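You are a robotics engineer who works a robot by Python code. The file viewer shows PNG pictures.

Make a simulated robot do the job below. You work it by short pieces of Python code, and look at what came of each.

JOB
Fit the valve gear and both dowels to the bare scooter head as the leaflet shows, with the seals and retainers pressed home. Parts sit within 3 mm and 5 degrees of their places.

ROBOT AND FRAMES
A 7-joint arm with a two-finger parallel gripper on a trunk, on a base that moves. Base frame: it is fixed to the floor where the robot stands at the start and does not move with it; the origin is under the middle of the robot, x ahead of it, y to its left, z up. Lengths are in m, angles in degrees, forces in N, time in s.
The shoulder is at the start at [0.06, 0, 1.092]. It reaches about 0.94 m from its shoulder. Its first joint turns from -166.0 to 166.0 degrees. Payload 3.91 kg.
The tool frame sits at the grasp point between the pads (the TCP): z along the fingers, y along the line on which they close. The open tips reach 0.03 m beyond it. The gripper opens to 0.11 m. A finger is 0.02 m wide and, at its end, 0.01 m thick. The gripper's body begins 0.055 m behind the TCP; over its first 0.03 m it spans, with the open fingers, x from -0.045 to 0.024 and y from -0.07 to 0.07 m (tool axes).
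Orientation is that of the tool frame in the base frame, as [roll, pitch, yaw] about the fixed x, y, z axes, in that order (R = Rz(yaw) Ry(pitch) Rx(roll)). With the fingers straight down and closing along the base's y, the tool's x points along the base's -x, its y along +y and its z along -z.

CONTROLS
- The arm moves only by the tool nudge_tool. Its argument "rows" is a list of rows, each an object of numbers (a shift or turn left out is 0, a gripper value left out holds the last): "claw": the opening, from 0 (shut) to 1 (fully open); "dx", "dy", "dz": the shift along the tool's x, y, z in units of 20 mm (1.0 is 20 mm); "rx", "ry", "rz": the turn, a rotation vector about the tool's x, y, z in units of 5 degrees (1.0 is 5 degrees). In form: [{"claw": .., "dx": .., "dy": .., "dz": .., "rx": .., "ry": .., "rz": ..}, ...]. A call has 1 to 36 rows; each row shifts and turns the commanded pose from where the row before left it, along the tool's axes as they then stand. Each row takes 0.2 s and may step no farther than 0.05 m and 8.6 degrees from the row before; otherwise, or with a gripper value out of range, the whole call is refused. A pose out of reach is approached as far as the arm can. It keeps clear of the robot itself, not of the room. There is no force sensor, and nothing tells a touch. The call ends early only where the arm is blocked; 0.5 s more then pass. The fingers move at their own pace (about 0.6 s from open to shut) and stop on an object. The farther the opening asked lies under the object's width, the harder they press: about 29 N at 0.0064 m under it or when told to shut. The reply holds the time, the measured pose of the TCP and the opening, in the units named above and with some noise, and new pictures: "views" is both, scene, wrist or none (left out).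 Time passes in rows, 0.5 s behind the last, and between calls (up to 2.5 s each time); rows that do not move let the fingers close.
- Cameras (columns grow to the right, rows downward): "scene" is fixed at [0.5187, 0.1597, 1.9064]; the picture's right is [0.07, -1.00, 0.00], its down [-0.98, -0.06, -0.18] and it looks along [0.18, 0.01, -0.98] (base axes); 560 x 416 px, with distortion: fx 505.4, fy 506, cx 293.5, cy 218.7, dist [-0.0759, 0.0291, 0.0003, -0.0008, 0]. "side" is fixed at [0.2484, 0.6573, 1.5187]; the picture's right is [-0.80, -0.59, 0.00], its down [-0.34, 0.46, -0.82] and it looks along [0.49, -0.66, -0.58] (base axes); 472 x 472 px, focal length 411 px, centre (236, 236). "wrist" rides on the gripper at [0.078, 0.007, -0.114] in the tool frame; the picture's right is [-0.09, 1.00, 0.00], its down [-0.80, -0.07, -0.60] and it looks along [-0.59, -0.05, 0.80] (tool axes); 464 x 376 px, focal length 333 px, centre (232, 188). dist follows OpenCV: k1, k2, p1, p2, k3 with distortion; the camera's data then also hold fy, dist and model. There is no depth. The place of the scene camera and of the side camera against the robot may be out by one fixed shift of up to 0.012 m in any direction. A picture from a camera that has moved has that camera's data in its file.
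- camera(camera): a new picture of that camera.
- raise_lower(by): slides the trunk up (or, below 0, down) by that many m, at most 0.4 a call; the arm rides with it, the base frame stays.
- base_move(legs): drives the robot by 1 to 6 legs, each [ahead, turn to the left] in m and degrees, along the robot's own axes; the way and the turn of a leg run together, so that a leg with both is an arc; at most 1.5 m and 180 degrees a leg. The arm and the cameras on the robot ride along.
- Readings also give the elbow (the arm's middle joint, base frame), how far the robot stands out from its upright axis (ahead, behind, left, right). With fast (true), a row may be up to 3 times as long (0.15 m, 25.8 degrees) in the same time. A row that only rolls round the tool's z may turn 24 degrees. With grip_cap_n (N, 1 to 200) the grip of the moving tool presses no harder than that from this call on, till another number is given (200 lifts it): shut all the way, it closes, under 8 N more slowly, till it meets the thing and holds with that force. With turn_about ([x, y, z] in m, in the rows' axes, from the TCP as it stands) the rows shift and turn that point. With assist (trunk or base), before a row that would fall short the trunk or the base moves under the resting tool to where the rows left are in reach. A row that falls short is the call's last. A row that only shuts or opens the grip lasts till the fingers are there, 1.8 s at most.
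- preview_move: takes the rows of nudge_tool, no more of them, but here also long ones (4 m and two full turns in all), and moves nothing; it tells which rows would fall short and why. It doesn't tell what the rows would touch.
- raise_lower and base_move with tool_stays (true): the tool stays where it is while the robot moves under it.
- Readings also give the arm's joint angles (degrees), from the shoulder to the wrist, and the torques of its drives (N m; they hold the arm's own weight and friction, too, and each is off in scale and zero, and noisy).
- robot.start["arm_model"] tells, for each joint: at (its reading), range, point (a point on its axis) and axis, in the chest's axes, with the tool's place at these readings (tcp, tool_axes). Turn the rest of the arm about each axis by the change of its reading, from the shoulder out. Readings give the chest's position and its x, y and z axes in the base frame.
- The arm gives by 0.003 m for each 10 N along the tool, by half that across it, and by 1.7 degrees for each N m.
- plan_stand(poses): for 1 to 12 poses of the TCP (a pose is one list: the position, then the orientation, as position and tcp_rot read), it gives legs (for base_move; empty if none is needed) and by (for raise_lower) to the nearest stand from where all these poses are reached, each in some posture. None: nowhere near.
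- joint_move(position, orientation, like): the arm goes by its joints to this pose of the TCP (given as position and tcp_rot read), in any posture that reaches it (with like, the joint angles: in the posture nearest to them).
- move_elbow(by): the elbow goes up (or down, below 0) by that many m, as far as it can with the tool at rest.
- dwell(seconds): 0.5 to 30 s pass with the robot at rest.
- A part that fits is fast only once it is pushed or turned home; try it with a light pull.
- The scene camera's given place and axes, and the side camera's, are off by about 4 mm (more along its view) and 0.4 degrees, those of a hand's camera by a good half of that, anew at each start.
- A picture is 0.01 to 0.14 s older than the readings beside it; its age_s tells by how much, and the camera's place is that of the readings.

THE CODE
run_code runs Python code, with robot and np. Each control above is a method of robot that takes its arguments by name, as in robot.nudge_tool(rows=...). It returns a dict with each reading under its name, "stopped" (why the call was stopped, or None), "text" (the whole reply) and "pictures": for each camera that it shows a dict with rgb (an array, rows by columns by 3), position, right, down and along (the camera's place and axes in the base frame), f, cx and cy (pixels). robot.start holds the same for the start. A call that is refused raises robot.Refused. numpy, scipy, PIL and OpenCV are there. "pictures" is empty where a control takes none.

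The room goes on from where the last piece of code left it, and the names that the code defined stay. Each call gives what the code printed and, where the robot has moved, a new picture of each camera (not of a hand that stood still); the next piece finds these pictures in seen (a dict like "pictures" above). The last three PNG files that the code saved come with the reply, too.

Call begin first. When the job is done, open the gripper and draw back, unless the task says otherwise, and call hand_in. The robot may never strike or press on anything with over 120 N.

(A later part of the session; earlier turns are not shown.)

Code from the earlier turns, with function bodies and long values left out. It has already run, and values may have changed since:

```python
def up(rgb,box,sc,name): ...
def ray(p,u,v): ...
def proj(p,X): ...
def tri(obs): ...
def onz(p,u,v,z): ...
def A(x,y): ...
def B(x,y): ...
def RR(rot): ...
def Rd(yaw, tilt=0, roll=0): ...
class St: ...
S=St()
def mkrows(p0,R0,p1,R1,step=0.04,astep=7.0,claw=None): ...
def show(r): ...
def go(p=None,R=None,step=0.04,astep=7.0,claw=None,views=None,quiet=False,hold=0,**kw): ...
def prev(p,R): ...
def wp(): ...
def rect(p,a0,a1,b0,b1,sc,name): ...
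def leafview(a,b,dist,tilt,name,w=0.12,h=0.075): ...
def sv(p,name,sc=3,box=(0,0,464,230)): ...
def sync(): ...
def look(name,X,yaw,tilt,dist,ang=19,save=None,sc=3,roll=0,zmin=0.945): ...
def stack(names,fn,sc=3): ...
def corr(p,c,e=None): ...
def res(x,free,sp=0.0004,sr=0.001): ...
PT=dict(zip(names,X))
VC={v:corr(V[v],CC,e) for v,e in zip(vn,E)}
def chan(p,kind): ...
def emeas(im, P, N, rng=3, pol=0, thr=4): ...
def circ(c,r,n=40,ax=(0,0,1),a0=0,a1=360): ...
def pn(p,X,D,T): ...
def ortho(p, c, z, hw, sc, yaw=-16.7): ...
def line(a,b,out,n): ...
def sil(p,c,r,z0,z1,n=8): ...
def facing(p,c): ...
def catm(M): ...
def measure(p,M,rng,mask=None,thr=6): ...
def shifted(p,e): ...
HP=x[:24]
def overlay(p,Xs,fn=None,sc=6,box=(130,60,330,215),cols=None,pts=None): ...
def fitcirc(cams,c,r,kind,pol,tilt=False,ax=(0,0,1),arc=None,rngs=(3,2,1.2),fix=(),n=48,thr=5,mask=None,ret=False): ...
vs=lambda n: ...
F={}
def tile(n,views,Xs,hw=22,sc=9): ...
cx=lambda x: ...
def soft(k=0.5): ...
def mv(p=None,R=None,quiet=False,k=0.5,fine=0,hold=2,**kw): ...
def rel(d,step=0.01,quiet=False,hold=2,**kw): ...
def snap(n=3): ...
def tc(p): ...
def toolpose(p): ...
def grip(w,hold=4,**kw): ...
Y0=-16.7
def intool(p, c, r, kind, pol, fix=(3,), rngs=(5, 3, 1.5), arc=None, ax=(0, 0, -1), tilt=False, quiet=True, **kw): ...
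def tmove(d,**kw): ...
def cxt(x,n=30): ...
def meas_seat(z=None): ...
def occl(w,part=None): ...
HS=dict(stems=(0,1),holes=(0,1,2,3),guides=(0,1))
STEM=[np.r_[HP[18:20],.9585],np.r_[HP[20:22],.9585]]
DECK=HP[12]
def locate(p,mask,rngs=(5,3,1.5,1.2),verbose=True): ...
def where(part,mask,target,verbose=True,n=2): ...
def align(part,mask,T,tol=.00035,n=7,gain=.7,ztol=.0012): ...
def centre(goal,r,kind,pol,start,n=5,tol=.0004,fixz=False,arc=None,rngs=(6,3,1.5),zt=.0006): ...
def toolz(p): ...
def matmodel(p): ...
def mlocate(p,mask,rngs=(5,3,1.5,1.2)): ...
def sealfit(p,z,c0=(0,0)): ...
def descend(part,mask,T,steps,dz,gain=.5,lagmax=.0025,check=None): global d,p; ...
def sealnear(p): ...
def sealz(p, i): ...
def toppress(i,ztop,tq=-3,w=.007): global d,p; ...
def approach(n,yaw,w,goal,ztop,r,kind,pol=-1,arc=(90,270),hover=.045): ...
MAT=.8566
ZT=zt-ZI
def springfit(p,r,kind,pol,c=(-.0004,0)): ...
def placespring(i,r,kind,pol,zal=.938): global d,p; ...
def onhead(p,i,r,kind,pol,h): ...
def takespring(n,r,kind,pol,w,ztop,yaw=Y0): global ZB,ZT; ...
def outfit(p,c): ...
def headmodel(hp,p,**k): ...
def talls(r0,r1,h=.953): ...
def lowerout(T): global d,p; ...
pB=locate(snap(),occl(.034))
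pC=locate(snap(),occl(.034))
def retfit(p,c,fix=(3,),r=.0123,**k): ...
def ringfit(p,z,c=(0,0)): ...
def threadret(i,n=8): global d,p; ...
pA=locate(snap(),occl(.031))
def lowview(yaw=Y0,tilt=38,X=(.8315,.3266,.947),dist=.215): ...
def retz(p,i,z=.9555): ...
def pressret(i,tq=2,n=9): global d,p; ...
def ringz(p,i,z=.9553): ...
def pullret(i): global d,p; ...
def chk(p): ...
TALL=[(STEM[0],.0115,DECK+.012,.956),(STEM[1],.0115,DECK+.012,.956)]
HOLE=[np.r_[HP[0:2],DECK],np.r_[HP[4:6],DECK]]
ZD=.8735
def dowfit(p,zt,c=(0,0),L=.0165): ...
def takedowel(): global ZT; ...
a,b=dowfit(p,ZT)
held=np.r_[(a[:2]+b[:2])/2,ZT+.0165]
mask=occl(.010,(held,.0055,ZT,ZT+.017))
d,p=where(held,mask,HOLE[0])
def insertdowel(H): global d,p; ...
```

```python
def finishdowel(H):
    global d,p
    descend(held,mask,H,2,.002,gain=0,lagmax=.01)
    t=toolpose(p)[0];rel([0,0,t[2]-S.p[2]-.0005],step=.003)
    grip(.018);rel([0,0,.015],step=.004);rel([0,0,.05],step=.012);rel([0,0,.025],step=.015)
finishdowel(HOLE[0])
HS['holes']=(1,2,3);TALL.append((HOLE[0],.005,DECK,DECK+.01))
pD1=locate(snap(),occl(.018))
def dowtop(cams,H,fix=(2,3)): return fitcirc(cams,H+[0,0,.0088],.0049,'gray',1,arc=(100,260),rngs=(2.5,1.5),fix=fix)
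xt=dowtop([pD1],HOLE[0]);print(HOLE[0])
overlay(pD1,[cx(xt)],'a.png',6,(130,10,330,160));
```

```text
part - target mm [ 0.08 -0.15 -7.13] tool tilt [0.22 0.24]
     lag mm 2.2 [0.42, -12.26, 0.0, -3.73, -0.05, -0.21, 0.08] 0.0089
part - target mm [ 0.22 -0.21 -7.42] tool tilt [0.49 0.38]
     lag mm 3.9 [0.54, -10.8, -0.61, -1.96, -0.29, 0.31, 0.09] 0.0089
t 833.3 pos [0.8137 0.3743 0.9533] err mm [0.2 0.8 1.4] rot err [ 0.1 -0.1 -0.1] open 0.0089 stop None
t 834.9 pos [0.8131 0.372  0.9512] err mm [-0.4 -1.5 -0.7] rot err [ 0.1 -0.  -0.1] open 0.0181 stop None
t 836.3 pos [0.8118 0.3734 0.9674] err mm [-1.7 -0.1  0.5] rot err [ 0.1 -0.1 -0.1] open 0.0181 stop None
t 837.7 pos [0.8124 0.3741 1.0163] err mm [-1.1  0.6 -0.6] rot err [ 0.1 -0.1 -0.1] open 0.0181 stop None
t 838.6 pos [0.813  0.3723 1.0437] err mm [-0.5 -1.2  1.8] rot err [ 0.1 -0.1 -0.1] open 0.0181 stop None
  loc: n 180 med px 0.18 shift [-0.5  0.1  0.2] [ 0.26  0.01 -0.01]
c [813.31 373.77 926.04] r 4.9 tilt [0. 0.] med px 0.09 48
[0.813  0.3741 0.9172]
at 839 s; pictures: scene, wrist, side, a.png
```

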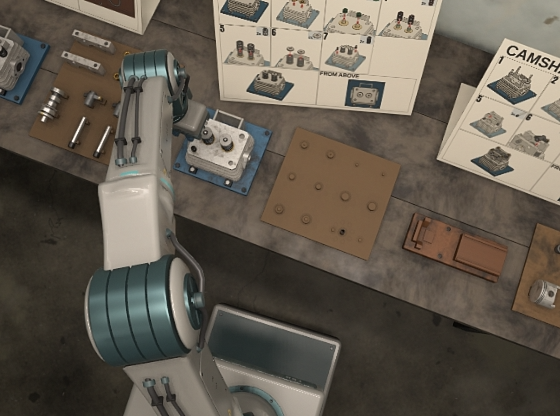

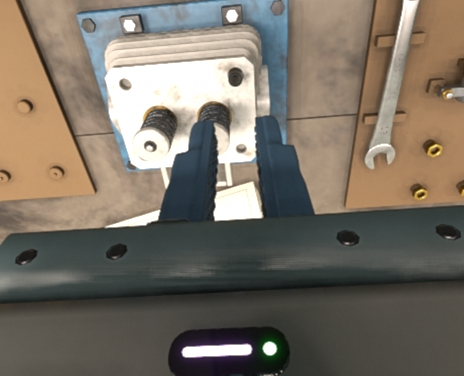

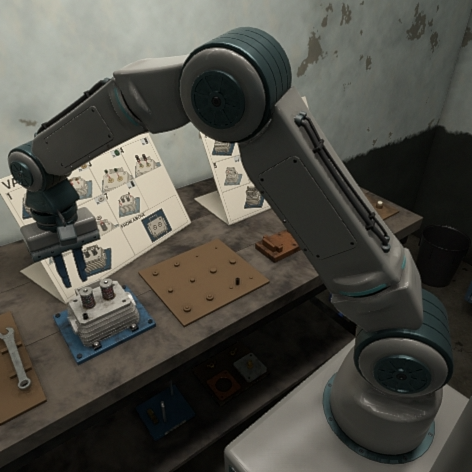

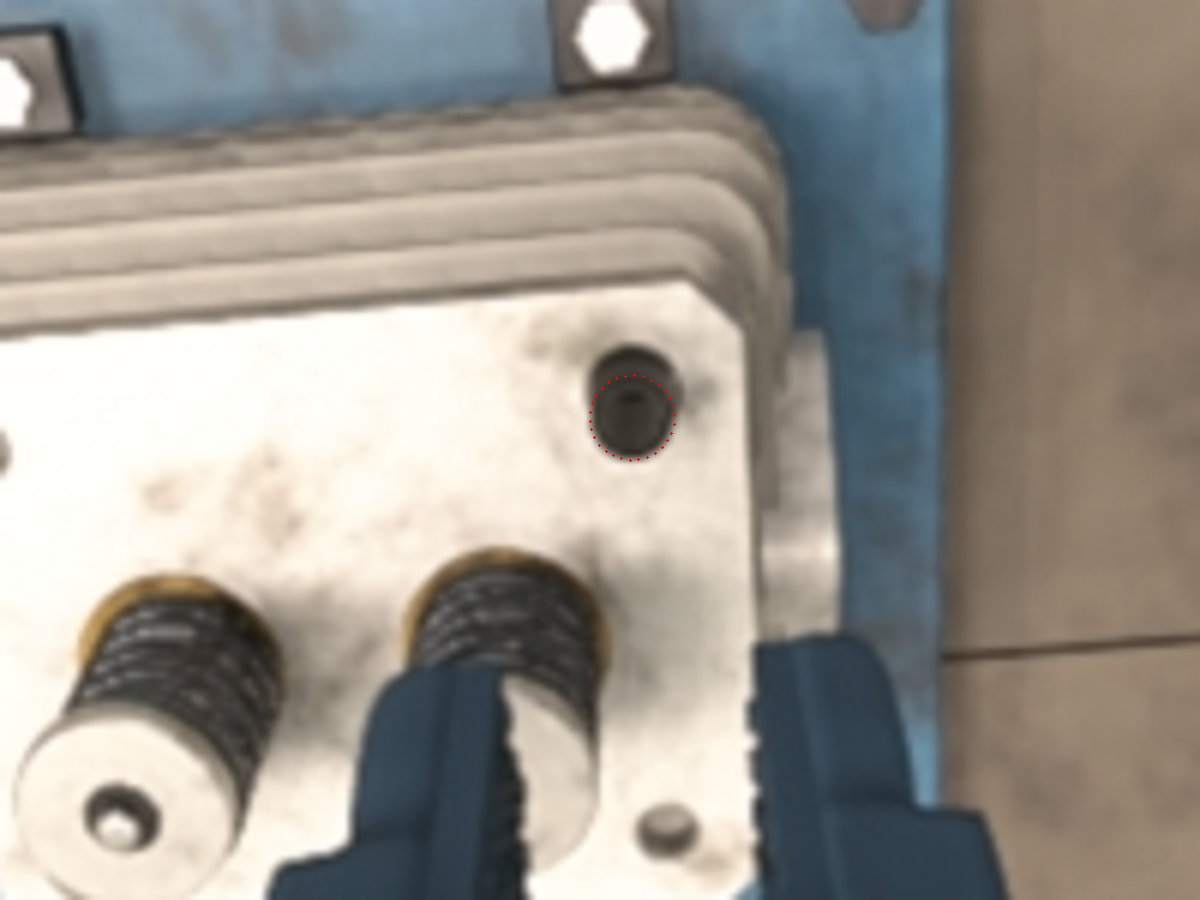

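```python
mv([.70,.10,1.03],Rd(Y0),claw=.024/.11);mv([.674,.0613,.97]);print(prev([.674,.0613,.899],Rd(Y0)));mv([.674,.0613,.916],step=.02)
takedowel()
mv([*HOLE[1][:2],1.03],Rd(Y0));mv([*HOLE[1][:2],1.0],step=.015)
p=snap();a,b=dowfit(p,ZT)
held=np.r_[(a[:2]+b[:2])/2,ZT+.0165];mask=occl(.010,(held,.0055,ZT,ZT+.017))
d,p=where(held,mask,HOLE[1])
overlay(tc(p),[cxt(a,16),cxt(b,16)],'a.png',10,(185,80,285,170));overlay(p,[p['used']],'c.png',4,(114,0,464,220));
```

```text
t 841.3 pos [0.7028 0.0979 1.0297] err mm [ 2.8 -2.1 -0.3] rot err [ 0.1 -0.1  0. ] open 0.0238 stop None
t 842.2 pos [0.6726 0.0592 0.9711] err mm [-1.4 -2.1  1.1] rot err [0.1 0.1 0.4] open 0.0238 stop None
every row is in reach
t 843.4 pos [0.6748 0.0616 0.9157] err mm [ 0.8  0.3 -0.3] rot err [-0.4  0.  -0.1] open 0.0238 stop None
top [ 0.93 -0.89 42.58  5.  ] bottom [ 1.07 -0.68 58.58  5.  ]
top [ 0.03 -0.17 34.83  5.  ] bottom [-1.22  0.12 50.83  5.  ]
top [-0.08 -0.64 25.96  5.  ] bottom [-1.12 -0.27 41.96  5.  ]
top [-0.13 -0.71 26.04  5.  ] bottom [-1.14 -0.28 42.04  5.  ]
top [ 1.31 -1.06 26.31  5.  ] bottom [ 0.16 -0.67 42.31  5.  ]
t 850.2 pos [0.6743 0.0621 0.9004] err mm [ 0.8  1.7 -0. ] rot err [-0.3  0.1  0. ] open 0.0138 stop None
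t 851.8 pos [0.6741 0.0617 0.9003] err mm [ 0.6  1.3 -0.1] rot err [-0.3  0.1  0. ] open 0.0092 stop None
t 852.5 pos [0.6741 0.0618 0.9003] err mm [ 0.6  1.4 -0.1] rot err [-0.3  0.1  0. ] open 0.0089 stop None
ZT 0.026380915000102534 0.02631443157923885
t 854.1 pos [0.6733 0.0609 0.9116] err mm [-0.2  0.5 -0.8] rot err [-0.3  0.1  0. ] open 0.0089 stop None
t 855.1 pos [0.6759 0.0615 0.9511] err mm [ 2.4  1.1 -1.3] rot err [-0.3  0.1  0. ] open 0.0089 stop None
t 856.3 pos [0.6737 0.0621 1.0321] err mm [ 0.2  1.7 -0.3] rot err [-0.3  0.1  0. ] open 0.0089 stop None
t 858.5 pos [0.8454 0.2817 1.028 ] err mm [-2.3  1.9 -2. ] rot err [ 0.1 -0.1 -0.1] open 0.0089 stop None
t 859.4 pos [0.8469 0.2812 1.0002] err mm [-0.8  1.4  0.2] rot err [ 0.  -0.  -0.1] open 0.0089 stop None
top [ 0.26 -0.03 26.38  5.  ] bottom [ 0.22 -0.37 42.38  5.  ]
  loc: n 138 med px 0.18 shift [ 1.4  0.2 -0.5] [ 0.04 -0.03 -0.25]
part - target mm [-0.29  0.69 39.38] tool tilt [-0.09  0.06]
at 860 s; pictures: scene, wrist, side, b.png, a.png, c.png
```

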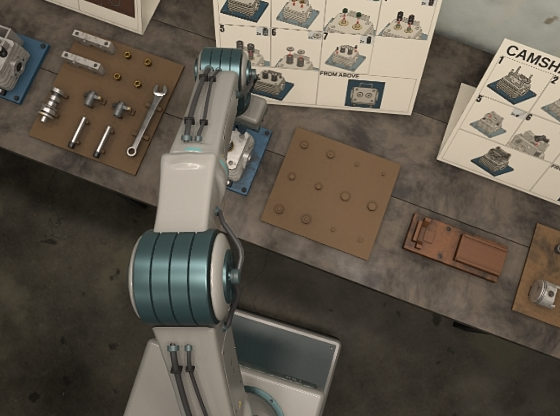

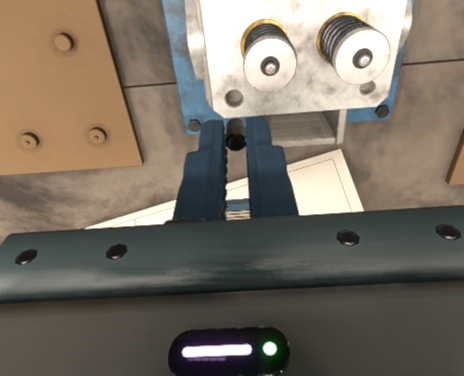

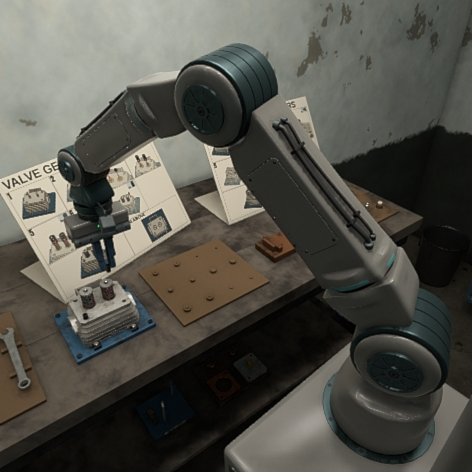

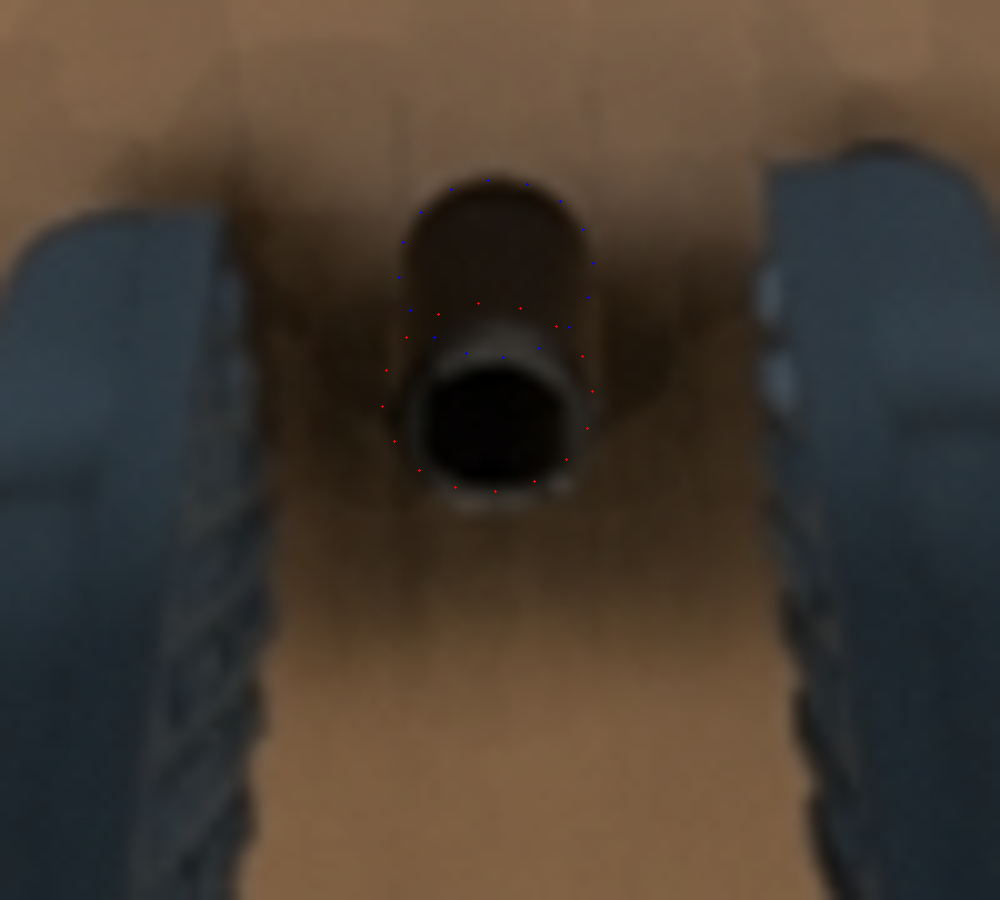

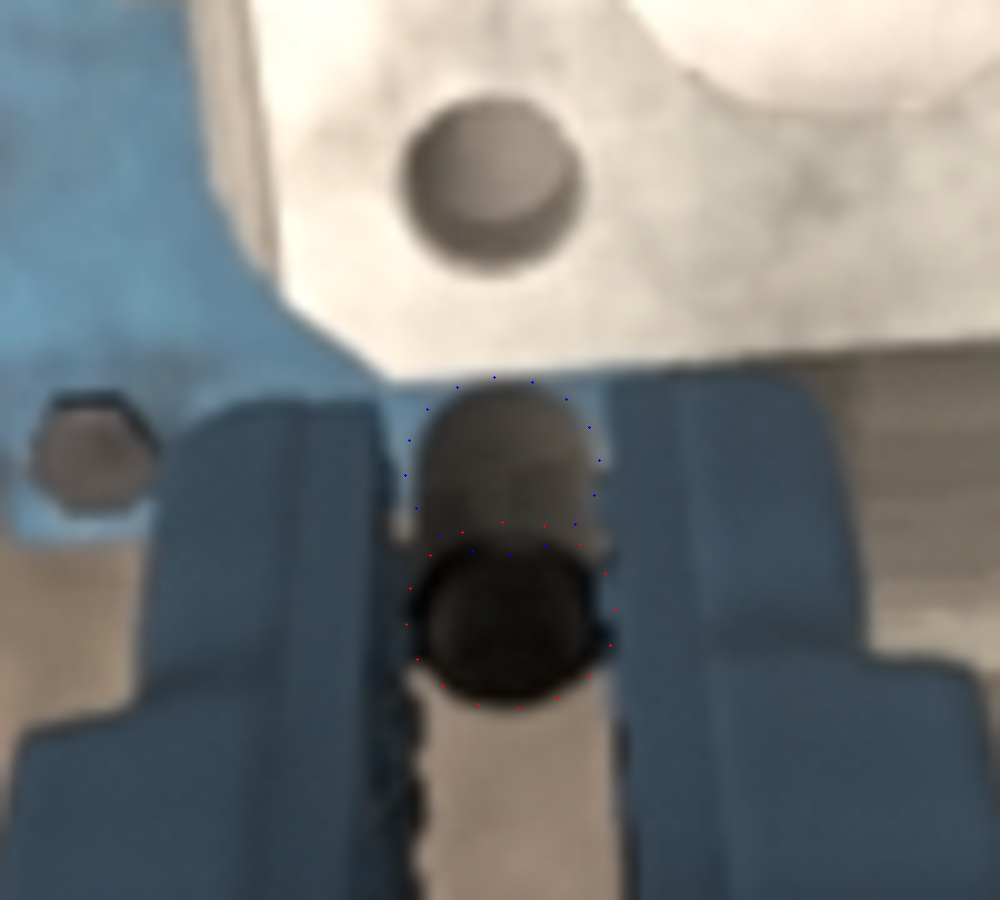

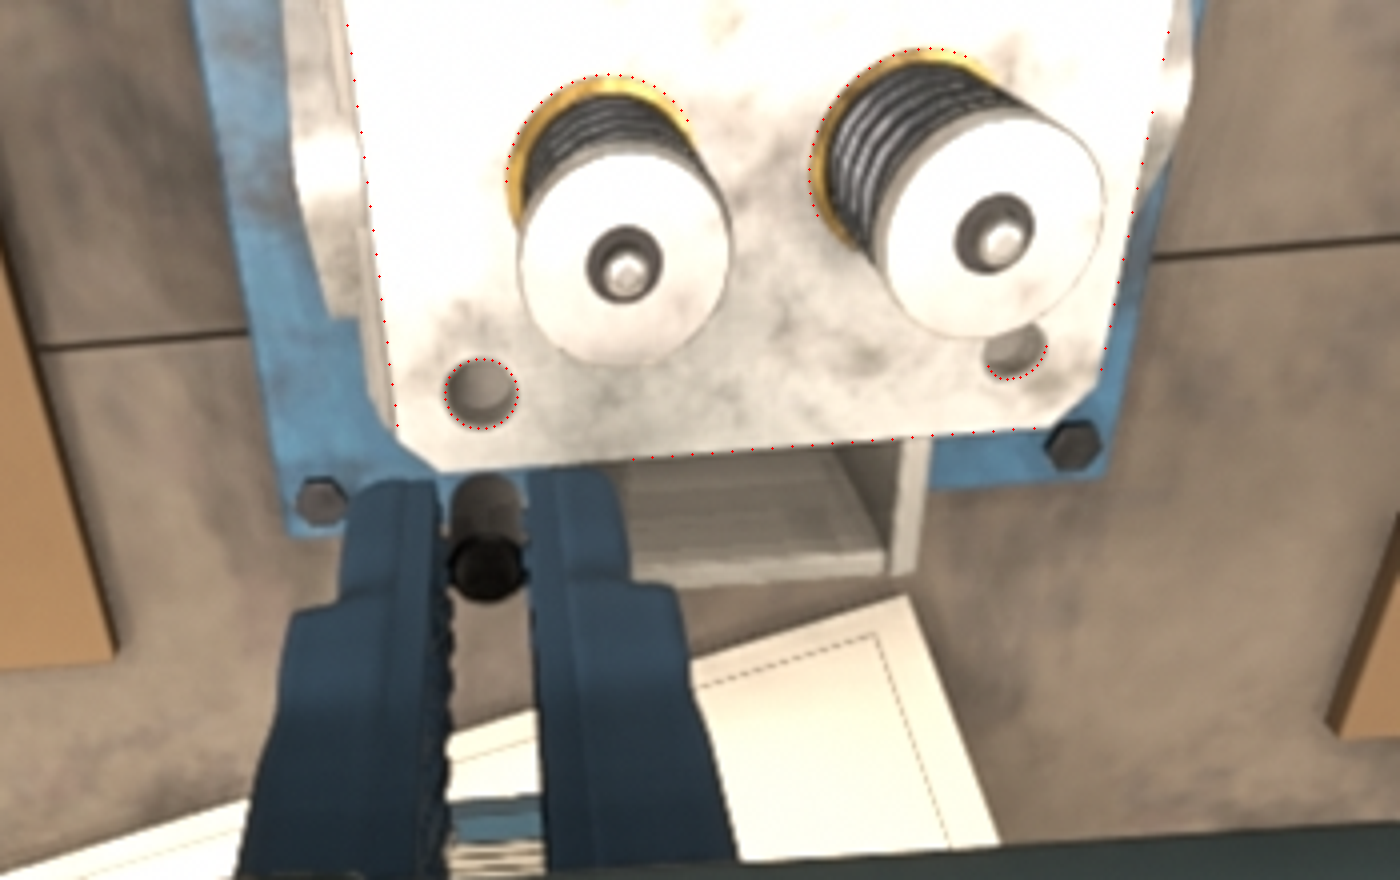

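```python
held=np.array([.0001,-.00015,ZT+.0165])
insertdowel(HOLE[1])
```

```text
part - target mm [-0.12  0.67 39.38] tool tilt [-0.1   0.09]
t 862.2 pos [0.848  0.2787 0.97  ] err mm [ 0.1 -0.4  0.4] rot err [ 0.  -0.  -0.1] open 0.0089 stop None
part - target mm [ 0.57 -1.38  9.27] tool tilt [-0.05  0.14]
t 863.6 pos [0.848  0.2791 0.9611] err mm [ 0.5 -1.  -1.7] rot err [ 0.  -0.  -0.1] open 0.0089 stop None
part - target mm [ 0.7  -1.09 -0.41] tool tilt [-0.11  0.08]
part - target mm [ 0.87  0.29 -0.69] tool tilt [-0.14  0.15]
part - target mm [1.   0.39 0.16] tool tilt [-0.05  0.11]
part - target mm [ 0.05 -0.58  0.05] tool tilt [-0.07  0.04]
part - target mm [ 0.05 -0.58  0.1 ] tool tilt [-0.07  0.05]
part - target mm [0.08 0.55 0.83] tool tilt [0.01 0.09]
part - target mm [0.05 0.55 2.75] tool tilt [0.   0.08]
part - target mm [ 0.2  -0.31  1.83] tool tilt [-0.08 -0.  ]
     lag mm 0.3 [0.4, -19.8, -0.25, -7.1, -0.01, 0.12, 0.07] 0.0089
part - target mm [ 0.29 -0.18  0.5 ] tool tilt [-0.02  0.06]
     lag mm 0.2 [0.09, -19.81, -0.27, -7.51, -0.07, 0.03, 0.13] 0.0089
part - target mm [ 0.19 -0.06 -0.18] tool tilt [-0.07  0.05]
     lag mm 0.7 [0.18, -18.86, -0.56, -6.96, -0.06, 0.02, 0.07] 0.0089
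part - target mm [-0.06 -0.14 -2.61] tool tilt [-0.21  0.1 ]
     lag mm -1.2 [-0.11, -20.45, -0.35, -7.92, 0.04, -0.15, 0.06] 0.0089
part - target mm [-0.06 -0.12 -2.68] tool tilt [-0.15  0.09]
     lag mm -0.1 [0.16, -20.02, -0.61, -7.83, 0.09, -0.06, 0.07] 0.0089
part - target mm [-0.09 -0.11 -4.84] tool tilt [-0.13  0.05]
     lag mm -1.1 [-0.14, -20.01, 0.12, -7.19, 0.0, -0.01, 0.11] 0.0089
part - target mm [-0.12 -0.09 -5.93] tool tilt [-0.21 -0.02]
     lag mm -0.9 [-0.29, -20.12, 0.15, -7.43, -0.01, -0.1, 0.1] 0.0089
part - target mm [-0.2  -0.03 -7.04] tool tilt [-0.19  0.07]
     lag mm -0.9 [-0.48, -20.1, 0.13, -7.18, 0.22, -0.03, 0.08] 0.0089
part - target mm [-0.16 -0.11 -7.05] tool tilt [-0.32 -0.02]
     lag mm 0.3 [-0.31, -18.62, 0.25, -7.45, 0.11, -0.48, 0.1] 0.0089
part - target mm [-0.16 -0.11 -6.99] tool tilt [-0.11 -0.13]
     lag mm 1.6 [-1.23, -17.61, 0.37, -6.24, 0.3, -0.08, 0.03] 0.0089
part - target mm [-0.16 -0.1  -7.01] tool tilt [-0.08 -0.04]
     lag mm 2.8 [-0.71, -16.43, 0.59, -5.55, 0.14, -0.1, 0.12] 0.0089
part - target mm [-0.16 -0.1  -7.05] tool tilt [-0.07 -0.03]
     lag mm 3.9 [-0.13, -15.33, -0.31, -5.59, 0.12, -0.15, 0.12] 0.0089
at 885 s; pictures: scene, wrist, side, b.png, a.png
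```

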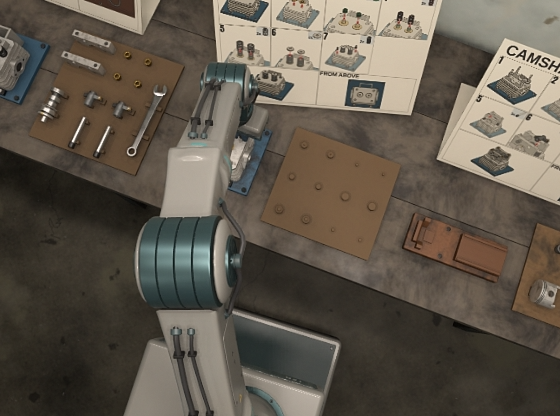

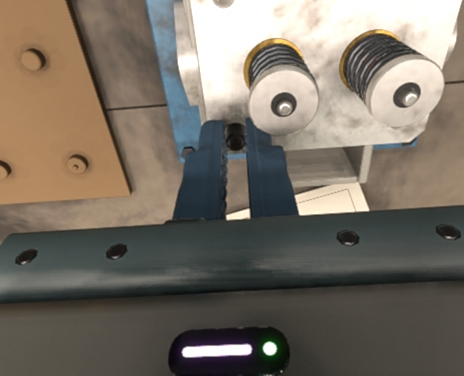

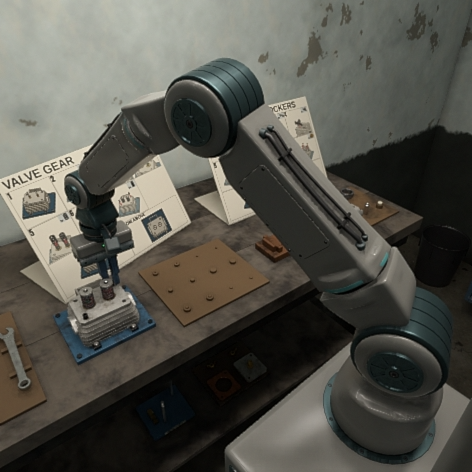

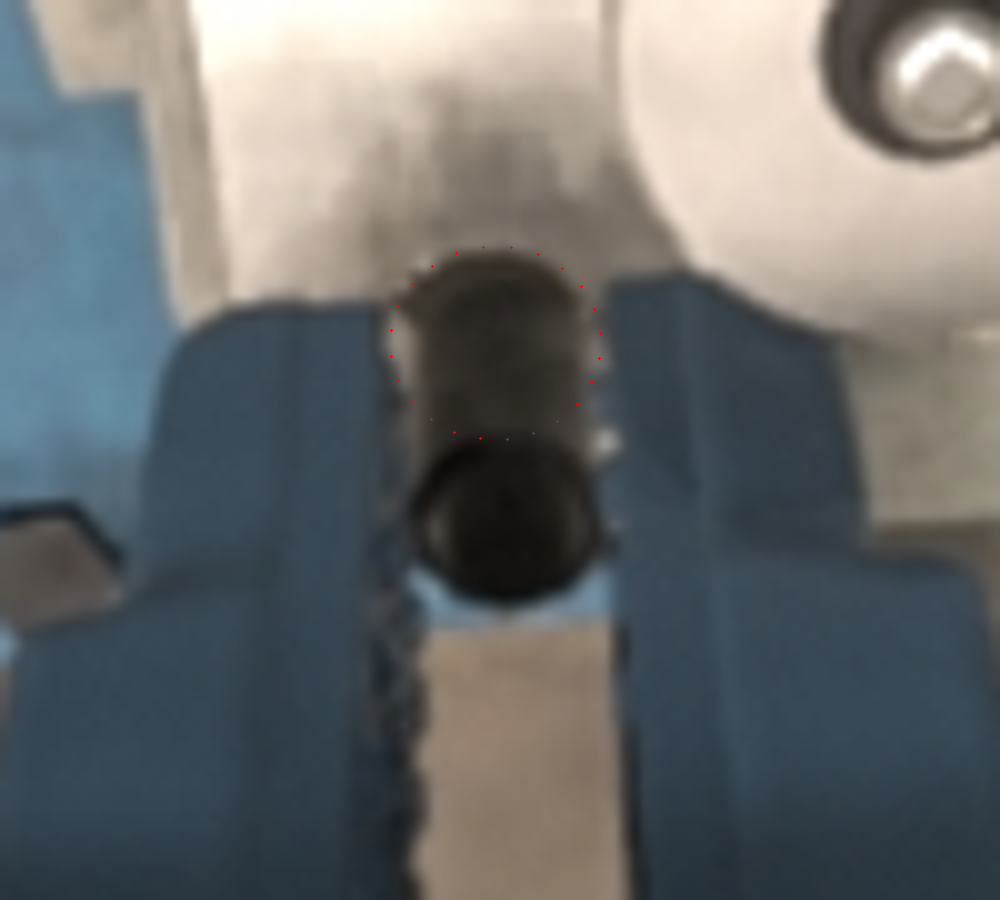

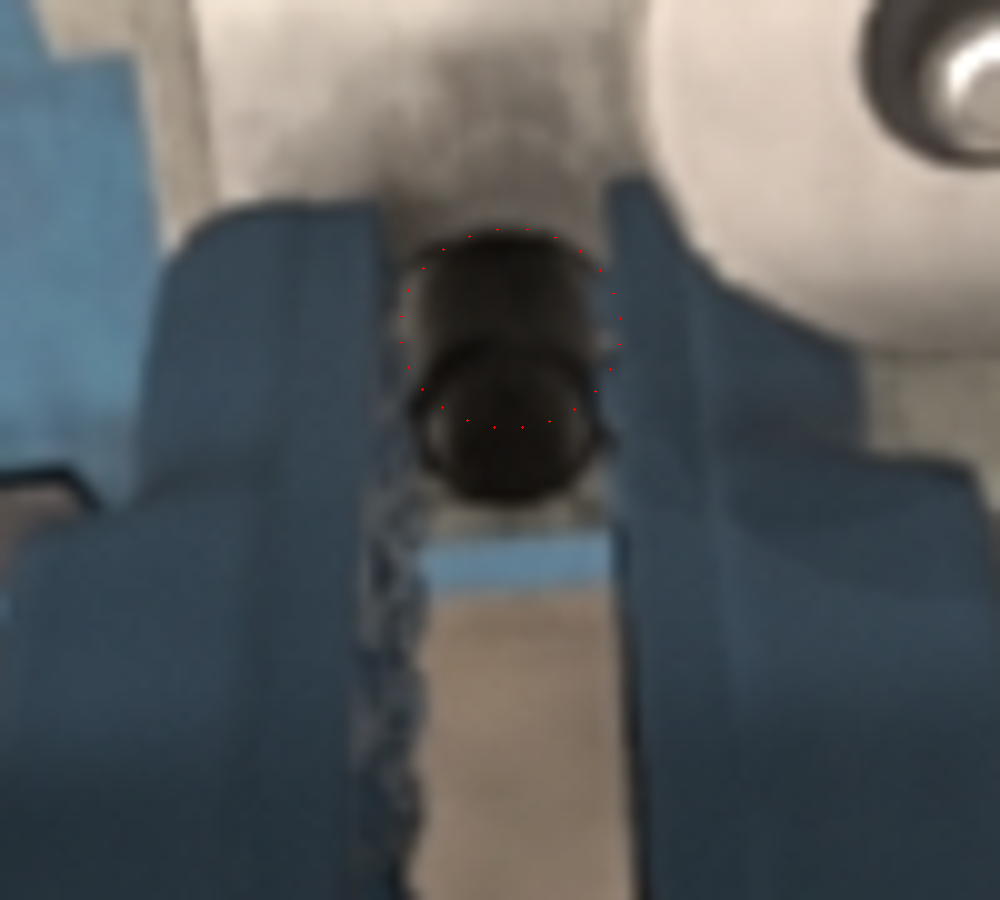

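```python
finishdowel(HOLE[1])
HS['holes']=(1,3);TALL.append((HOLE[1],.005,DECK,DECK+.01))
cams=[]
for pos,yaw,tilt in(([.835,.325,1.045],Y0,0),([.83,.315,1.05],45,0),([.83,.335,1.05],-65,0),([.80,.335,1.05],Y0,18)):
    mv(pos,Rd(yaw,tilt),claw=1.0,astep=5);cams.append(locate(snap(4),occl(.11)))
xs=[]
for i in(0,1):
    print('stem',np.round(STEM[i]*1000,1));xs.append(fitcirc(cams,np.r_[STEM[i][:2],.9554],.0043,'gray',1,rngs=(2,1.2),arc=(-110,110),fix=(3,)))
    xs.append(fitcirc(cams,np.r_[STEM[i][:2],DECK+.001],.0135,'blue',1,arc=(-80,80),fix=(3,),rngs=(2.5,1.5)))
    xs.append(fitcirc(cams,np.r_[STEM[i][:2],.9554],.0123,'gray',0,arc=(100,260),fix=(3,),rngs=(1.5,1.2),tilt=True))
for h in HOLE:
    print('hole',np.round(h*1000,1));xs.append(fitcirc(cams,h+[0,0,.0088],.0049,'gray',1,arc=(100,260),rngs=(2,1.2),fix=(3,)))
overlay(cams[0],[cx(k) for k in xs],'a.png',6,(130,0,340,160));overlay(cams[1],[],'b.png',6,(130,0,340,160));overlay(cams[3],[],'c.png',6,(130,0,340,160));
```

```text
part - target mm [-0.19 -0.1  -7.14] tool tilt [-0.24  0.03]
     lag mm 1.9 [-0.14, -13.43, 0.72, -4.22, 0.06, -0.27, 0.0] 0.0089
part - target mm [-0.04 -0.12 -7.26] tool tilt [0.02 0.04]
     lag mm 3.8 [-0.77, -11.07, 0.4, -3.32, 0.1, -0.31, 0.01] 0.0089
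t 888.5 pos [0.8478 0.2803 0.9535] err mm [ 2.1 -0.6  1.1] rot err [-0.1 -0.1 -0.2] open 0.0089 stop None
t 889.9 pos [0.8474 0.2811 0.9533] err mm [1.7 0.2 0.9] rot err [-0.2 -0.   0.1] open 0.0178 stop None
t 891.2 pos [0.8477 0.2804 0.9681] err mm [ 2.  -0.5  0.7] rot err [-0.2 -0.   0.1] open 0.0178 stop None
t 892.7 pos [0.847  0.2786 1.0174] err mm [ 1.3 -2.3  0. ] rot err [-0.2 -0.   0.1] open 0.0178 stop None
t 893.9 pos [0.8468 0.28   1.0424] err mm [ 1.1 -0.9  0. ] rot err [-0.2 -0.   0.1] open 0.0178 stop None
t 894.9 pos [0.8376 0.3246 1.0461] err mm [ 2.6 -0.4  1.1] rot err [ 0.4 -0.  -0.1] open 0.1099 stop None
  loc: n 166 med px 0.17 shift [-0.1 -0.1  0.2] [ 0.03 -0.02 -0.08]
t 898.5 pos [0.8314 0.3151 1.0495] err mm [ 1.4  0.1 -0.5] rot err [0.  0.  0.2] open 0.1099 stop None
  loc: n 176 med px 0.17 shift [-0.5  0.6  0.2] [ 0.02 -0.01 -0.12]
t 904.1 pos [0.8297 0.335  1.0496] err mm [-0.3  0.  -0.4] rot err [-0.2  0.2  0.2] open 0.1099 stop None
  loc: n 189 med px 0.19 shift [-0.  -0.3 -0.2] [ 0.13 -0.   -0.02]
t 907.3 pos [0.7993 0.3368 1.0487] err mm [-0.7  1.8 -1.3] rot err [-0.1 -0.1 -0. ] open 0.1099 stop None
  loc: n 139 med px 0.15 shift [-0.7 -2.3 -0.2] [ 0.79  0.07 -0.03]
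stem [837.6 346.9 958.5]
c [837.53 346.63 955.92] r 4.3 tilt [0. 0.] med px 0.16 192
c [837.59 347.13 918.35] r 13.5 tilt [0. 0.] med px 0.1 180
c [837.32 346.76 954.89] r 12.3 tilt [-0.148  0.015] med px 0.4 172
stem [825.5 306.3 958.5]
c [825.36 306.23 955.79] r 4.3 tilt [0. 0.] med px 0.17 192
c [825.37 306.74 918.17] r 13.5 tilt [0. 0.] med px 0.13 188
c [825.37 306.06 955.86] r 12.3 tilt [0.022 0.019] med px 0.19 149
hole [813.  374.1 917.2]
c [813.28 373.71 926.52] r 4.9 tilt [0. 0.] med px 0.22 192
hole [847.7 279.8 917.2]
c [848.12 279.89 925.48] r 4.9 tilt [0. 0.] med px 0.08 188
at 908 s; pictures: scene, wrist, side, a.png, b.png, c.png
```

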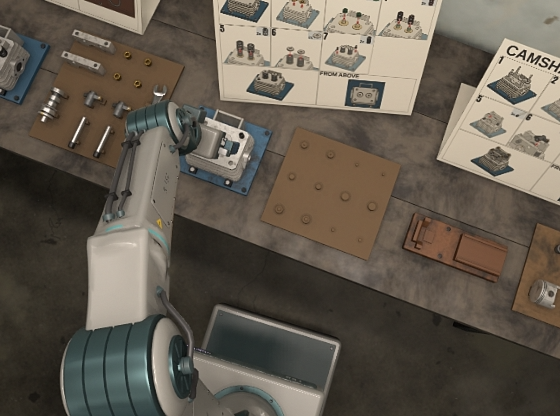

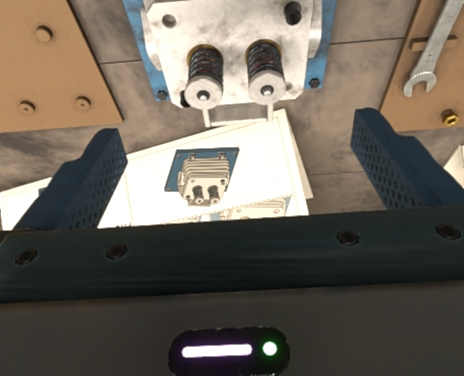

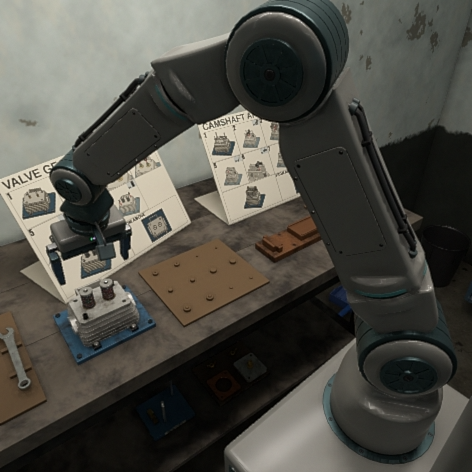

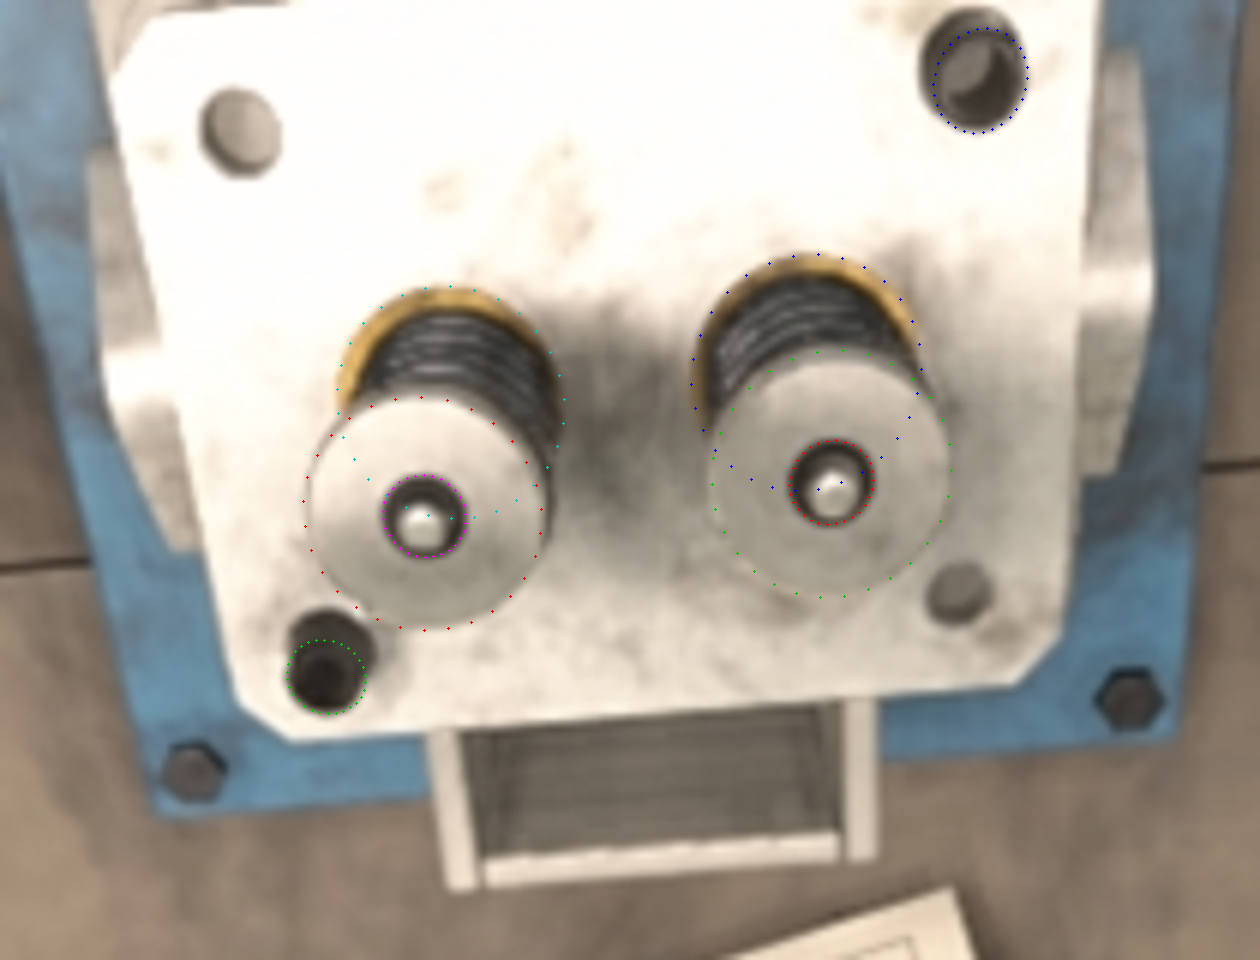

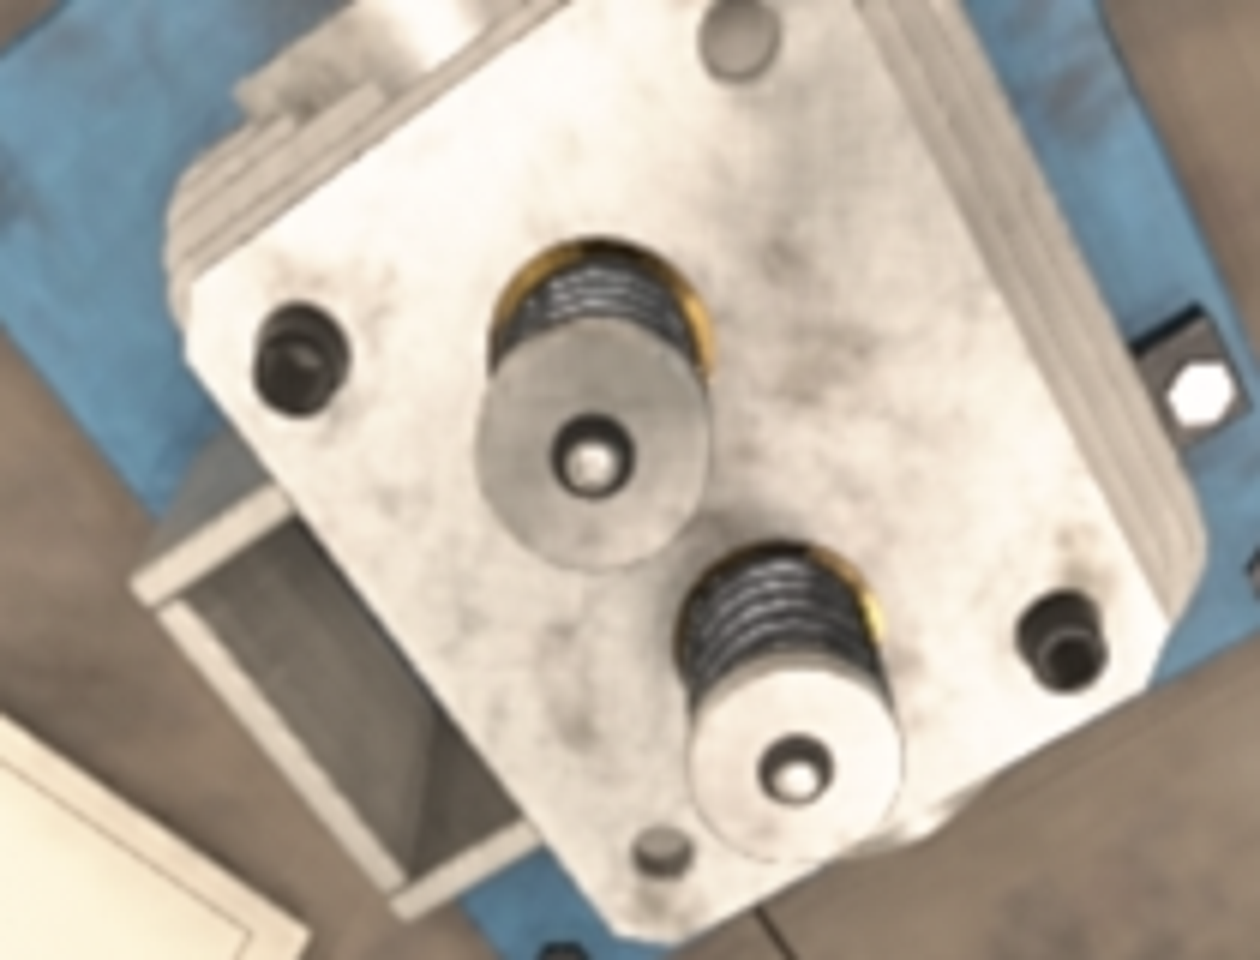

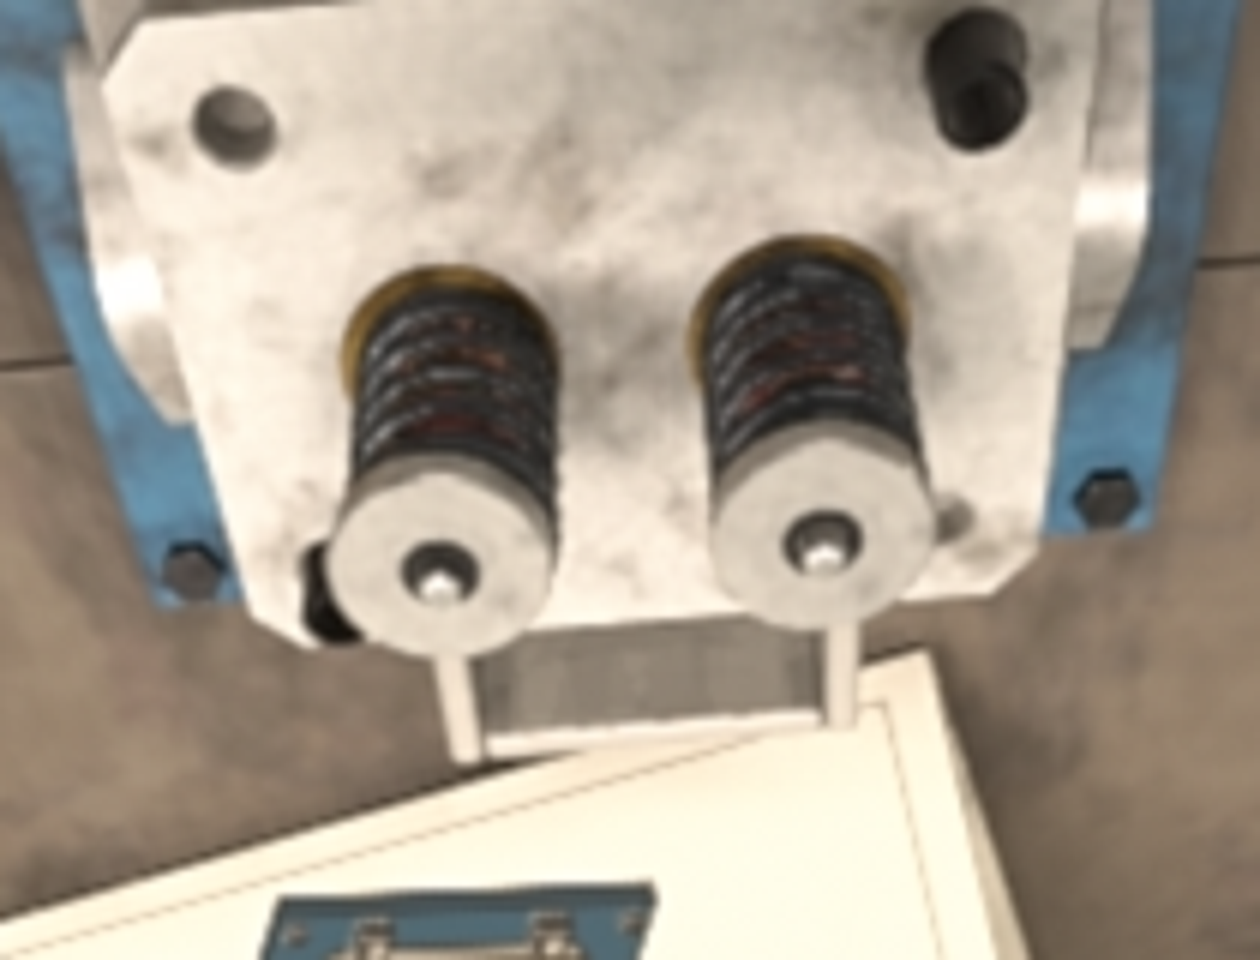

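```python
rel([0,0,.06],step=.02)
r=mv([.66,.15,1.15],Rd(Y0),claw=1.0)
r=robot.dwell(seconds=1.0)
print(r['text'])
from PIL import Image
for c in ['scene','side']:
    p=robot.camera(camera=c)['pictures'][c]
    im=Image.fromarray(p['rgb'])
    im.resize((im.width*2,im.height*2),Image.LANCZOS).save(f'final_{c}.png')
```

```text
t 909.0 pos [0.7994 0.3357 1.1096] err mm [-0.6  0.7 -0.4] rot err [-0.  -0.1 -0.1] open 0.1099 stop None
t 910.9 pos [0.6608 0.1477 1.1495] err mm [ 0.8 -2.3 -0.5] rot err [0.2 0.1 0.1] open 0.1099 stop None
t: 911.9
position: [0.6611, 0.1481, 1.1494]
tcp_rot: [179.9, -0.2, 163.4]
opening: 0.1099
joint angles: [-19.0, 2.9, -19.4, 112.4, 1.2, 65.0, 2.7]
joint torques: [-0.05, -9.1, 0.27, -8.08, 0.01, 0.08, 0.05]
elbow: [0.3393, 0.2263, 1.4698]
trunk travel left (down, up): [-0.537, 0.073]
robot x, y, heading: [0.2264, 0.2433, -12.6]
stands out: [0.495, 0.25, 0.258, 0.258]
chest position: [0.2229, 0.2464, 1.0916]
chest axes: [[0.975, -0.2222, 0.0], [0.2222, 0.975, -0.0001], [0.0, 0.0001, 1.0]]
at 912 s; pictures: scene, wrist, side, final_scene.png, final_side.png
```

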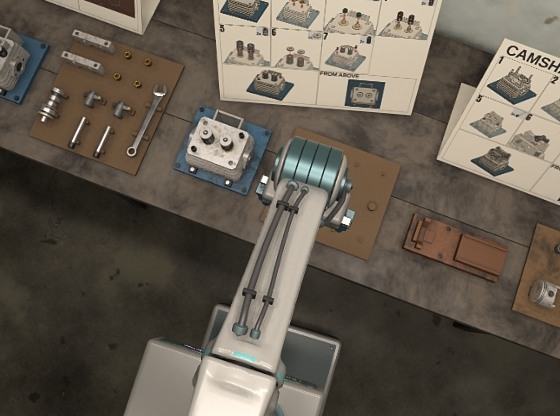

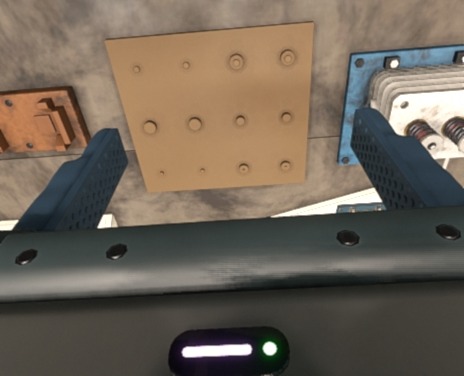

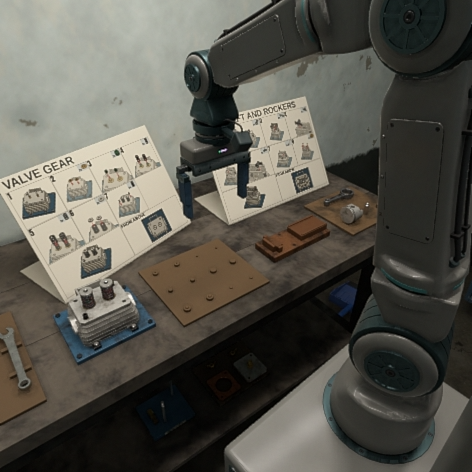

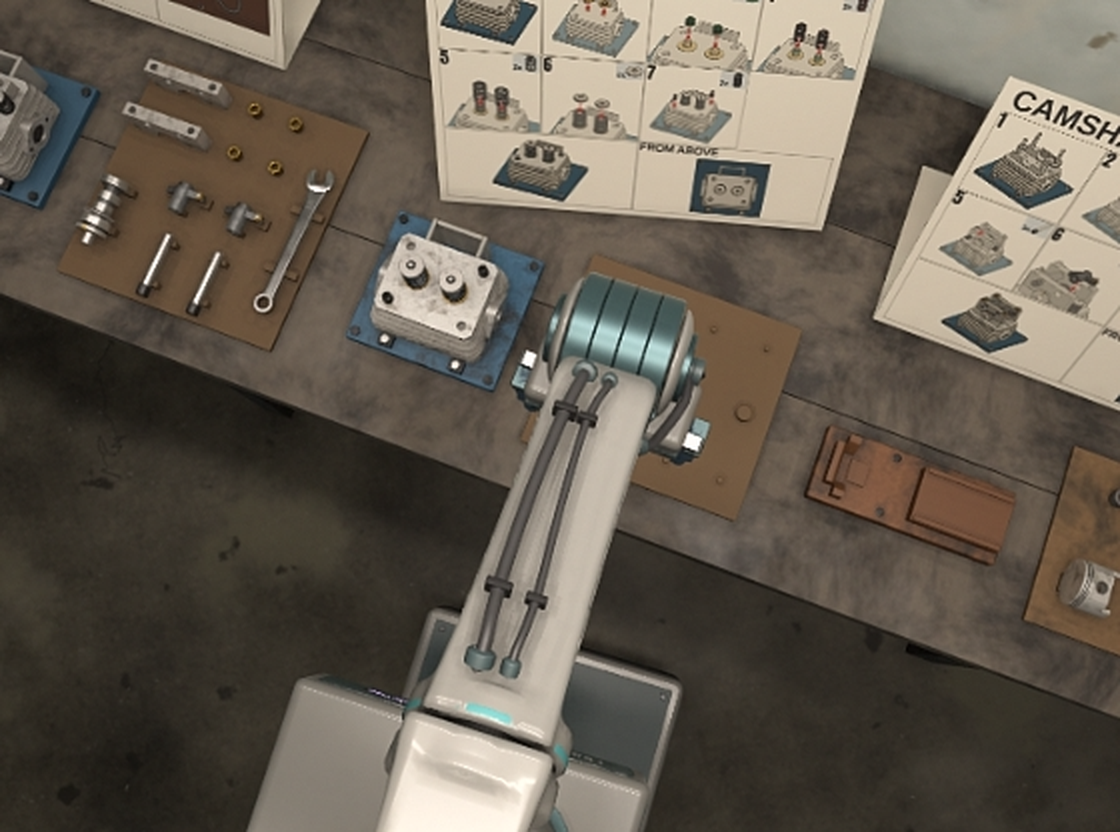

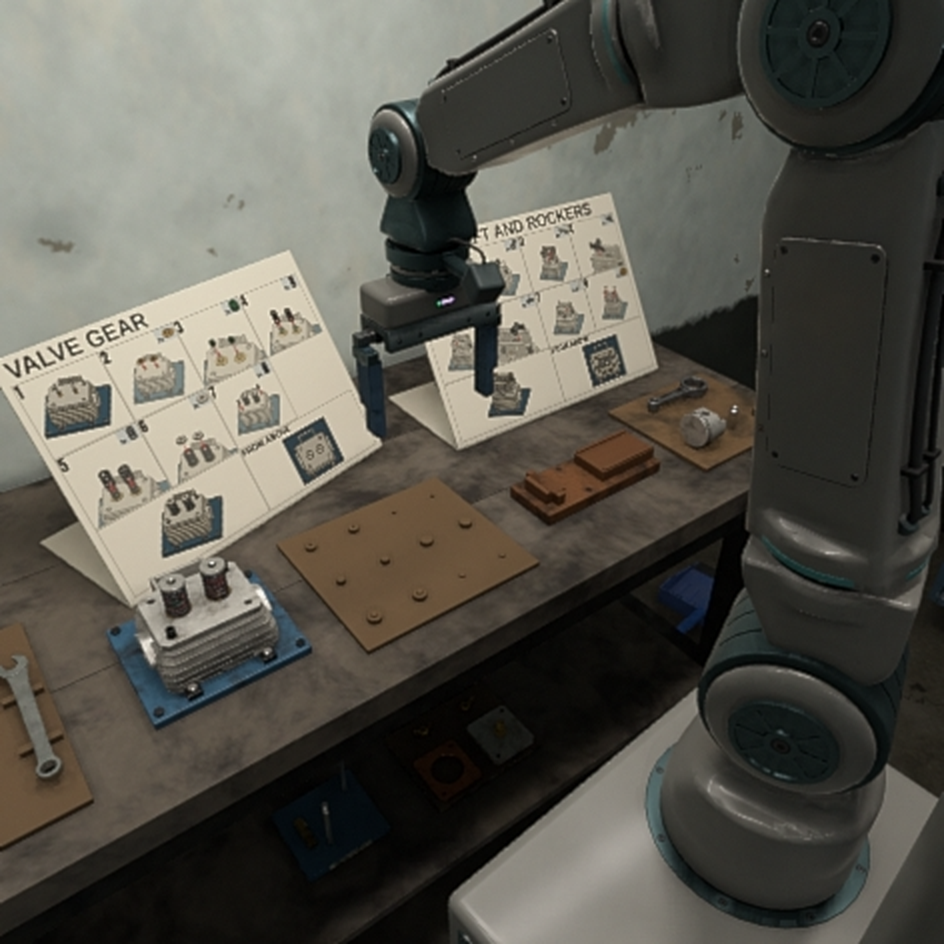

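Request:
hand_in()

```text
Handed in.
```

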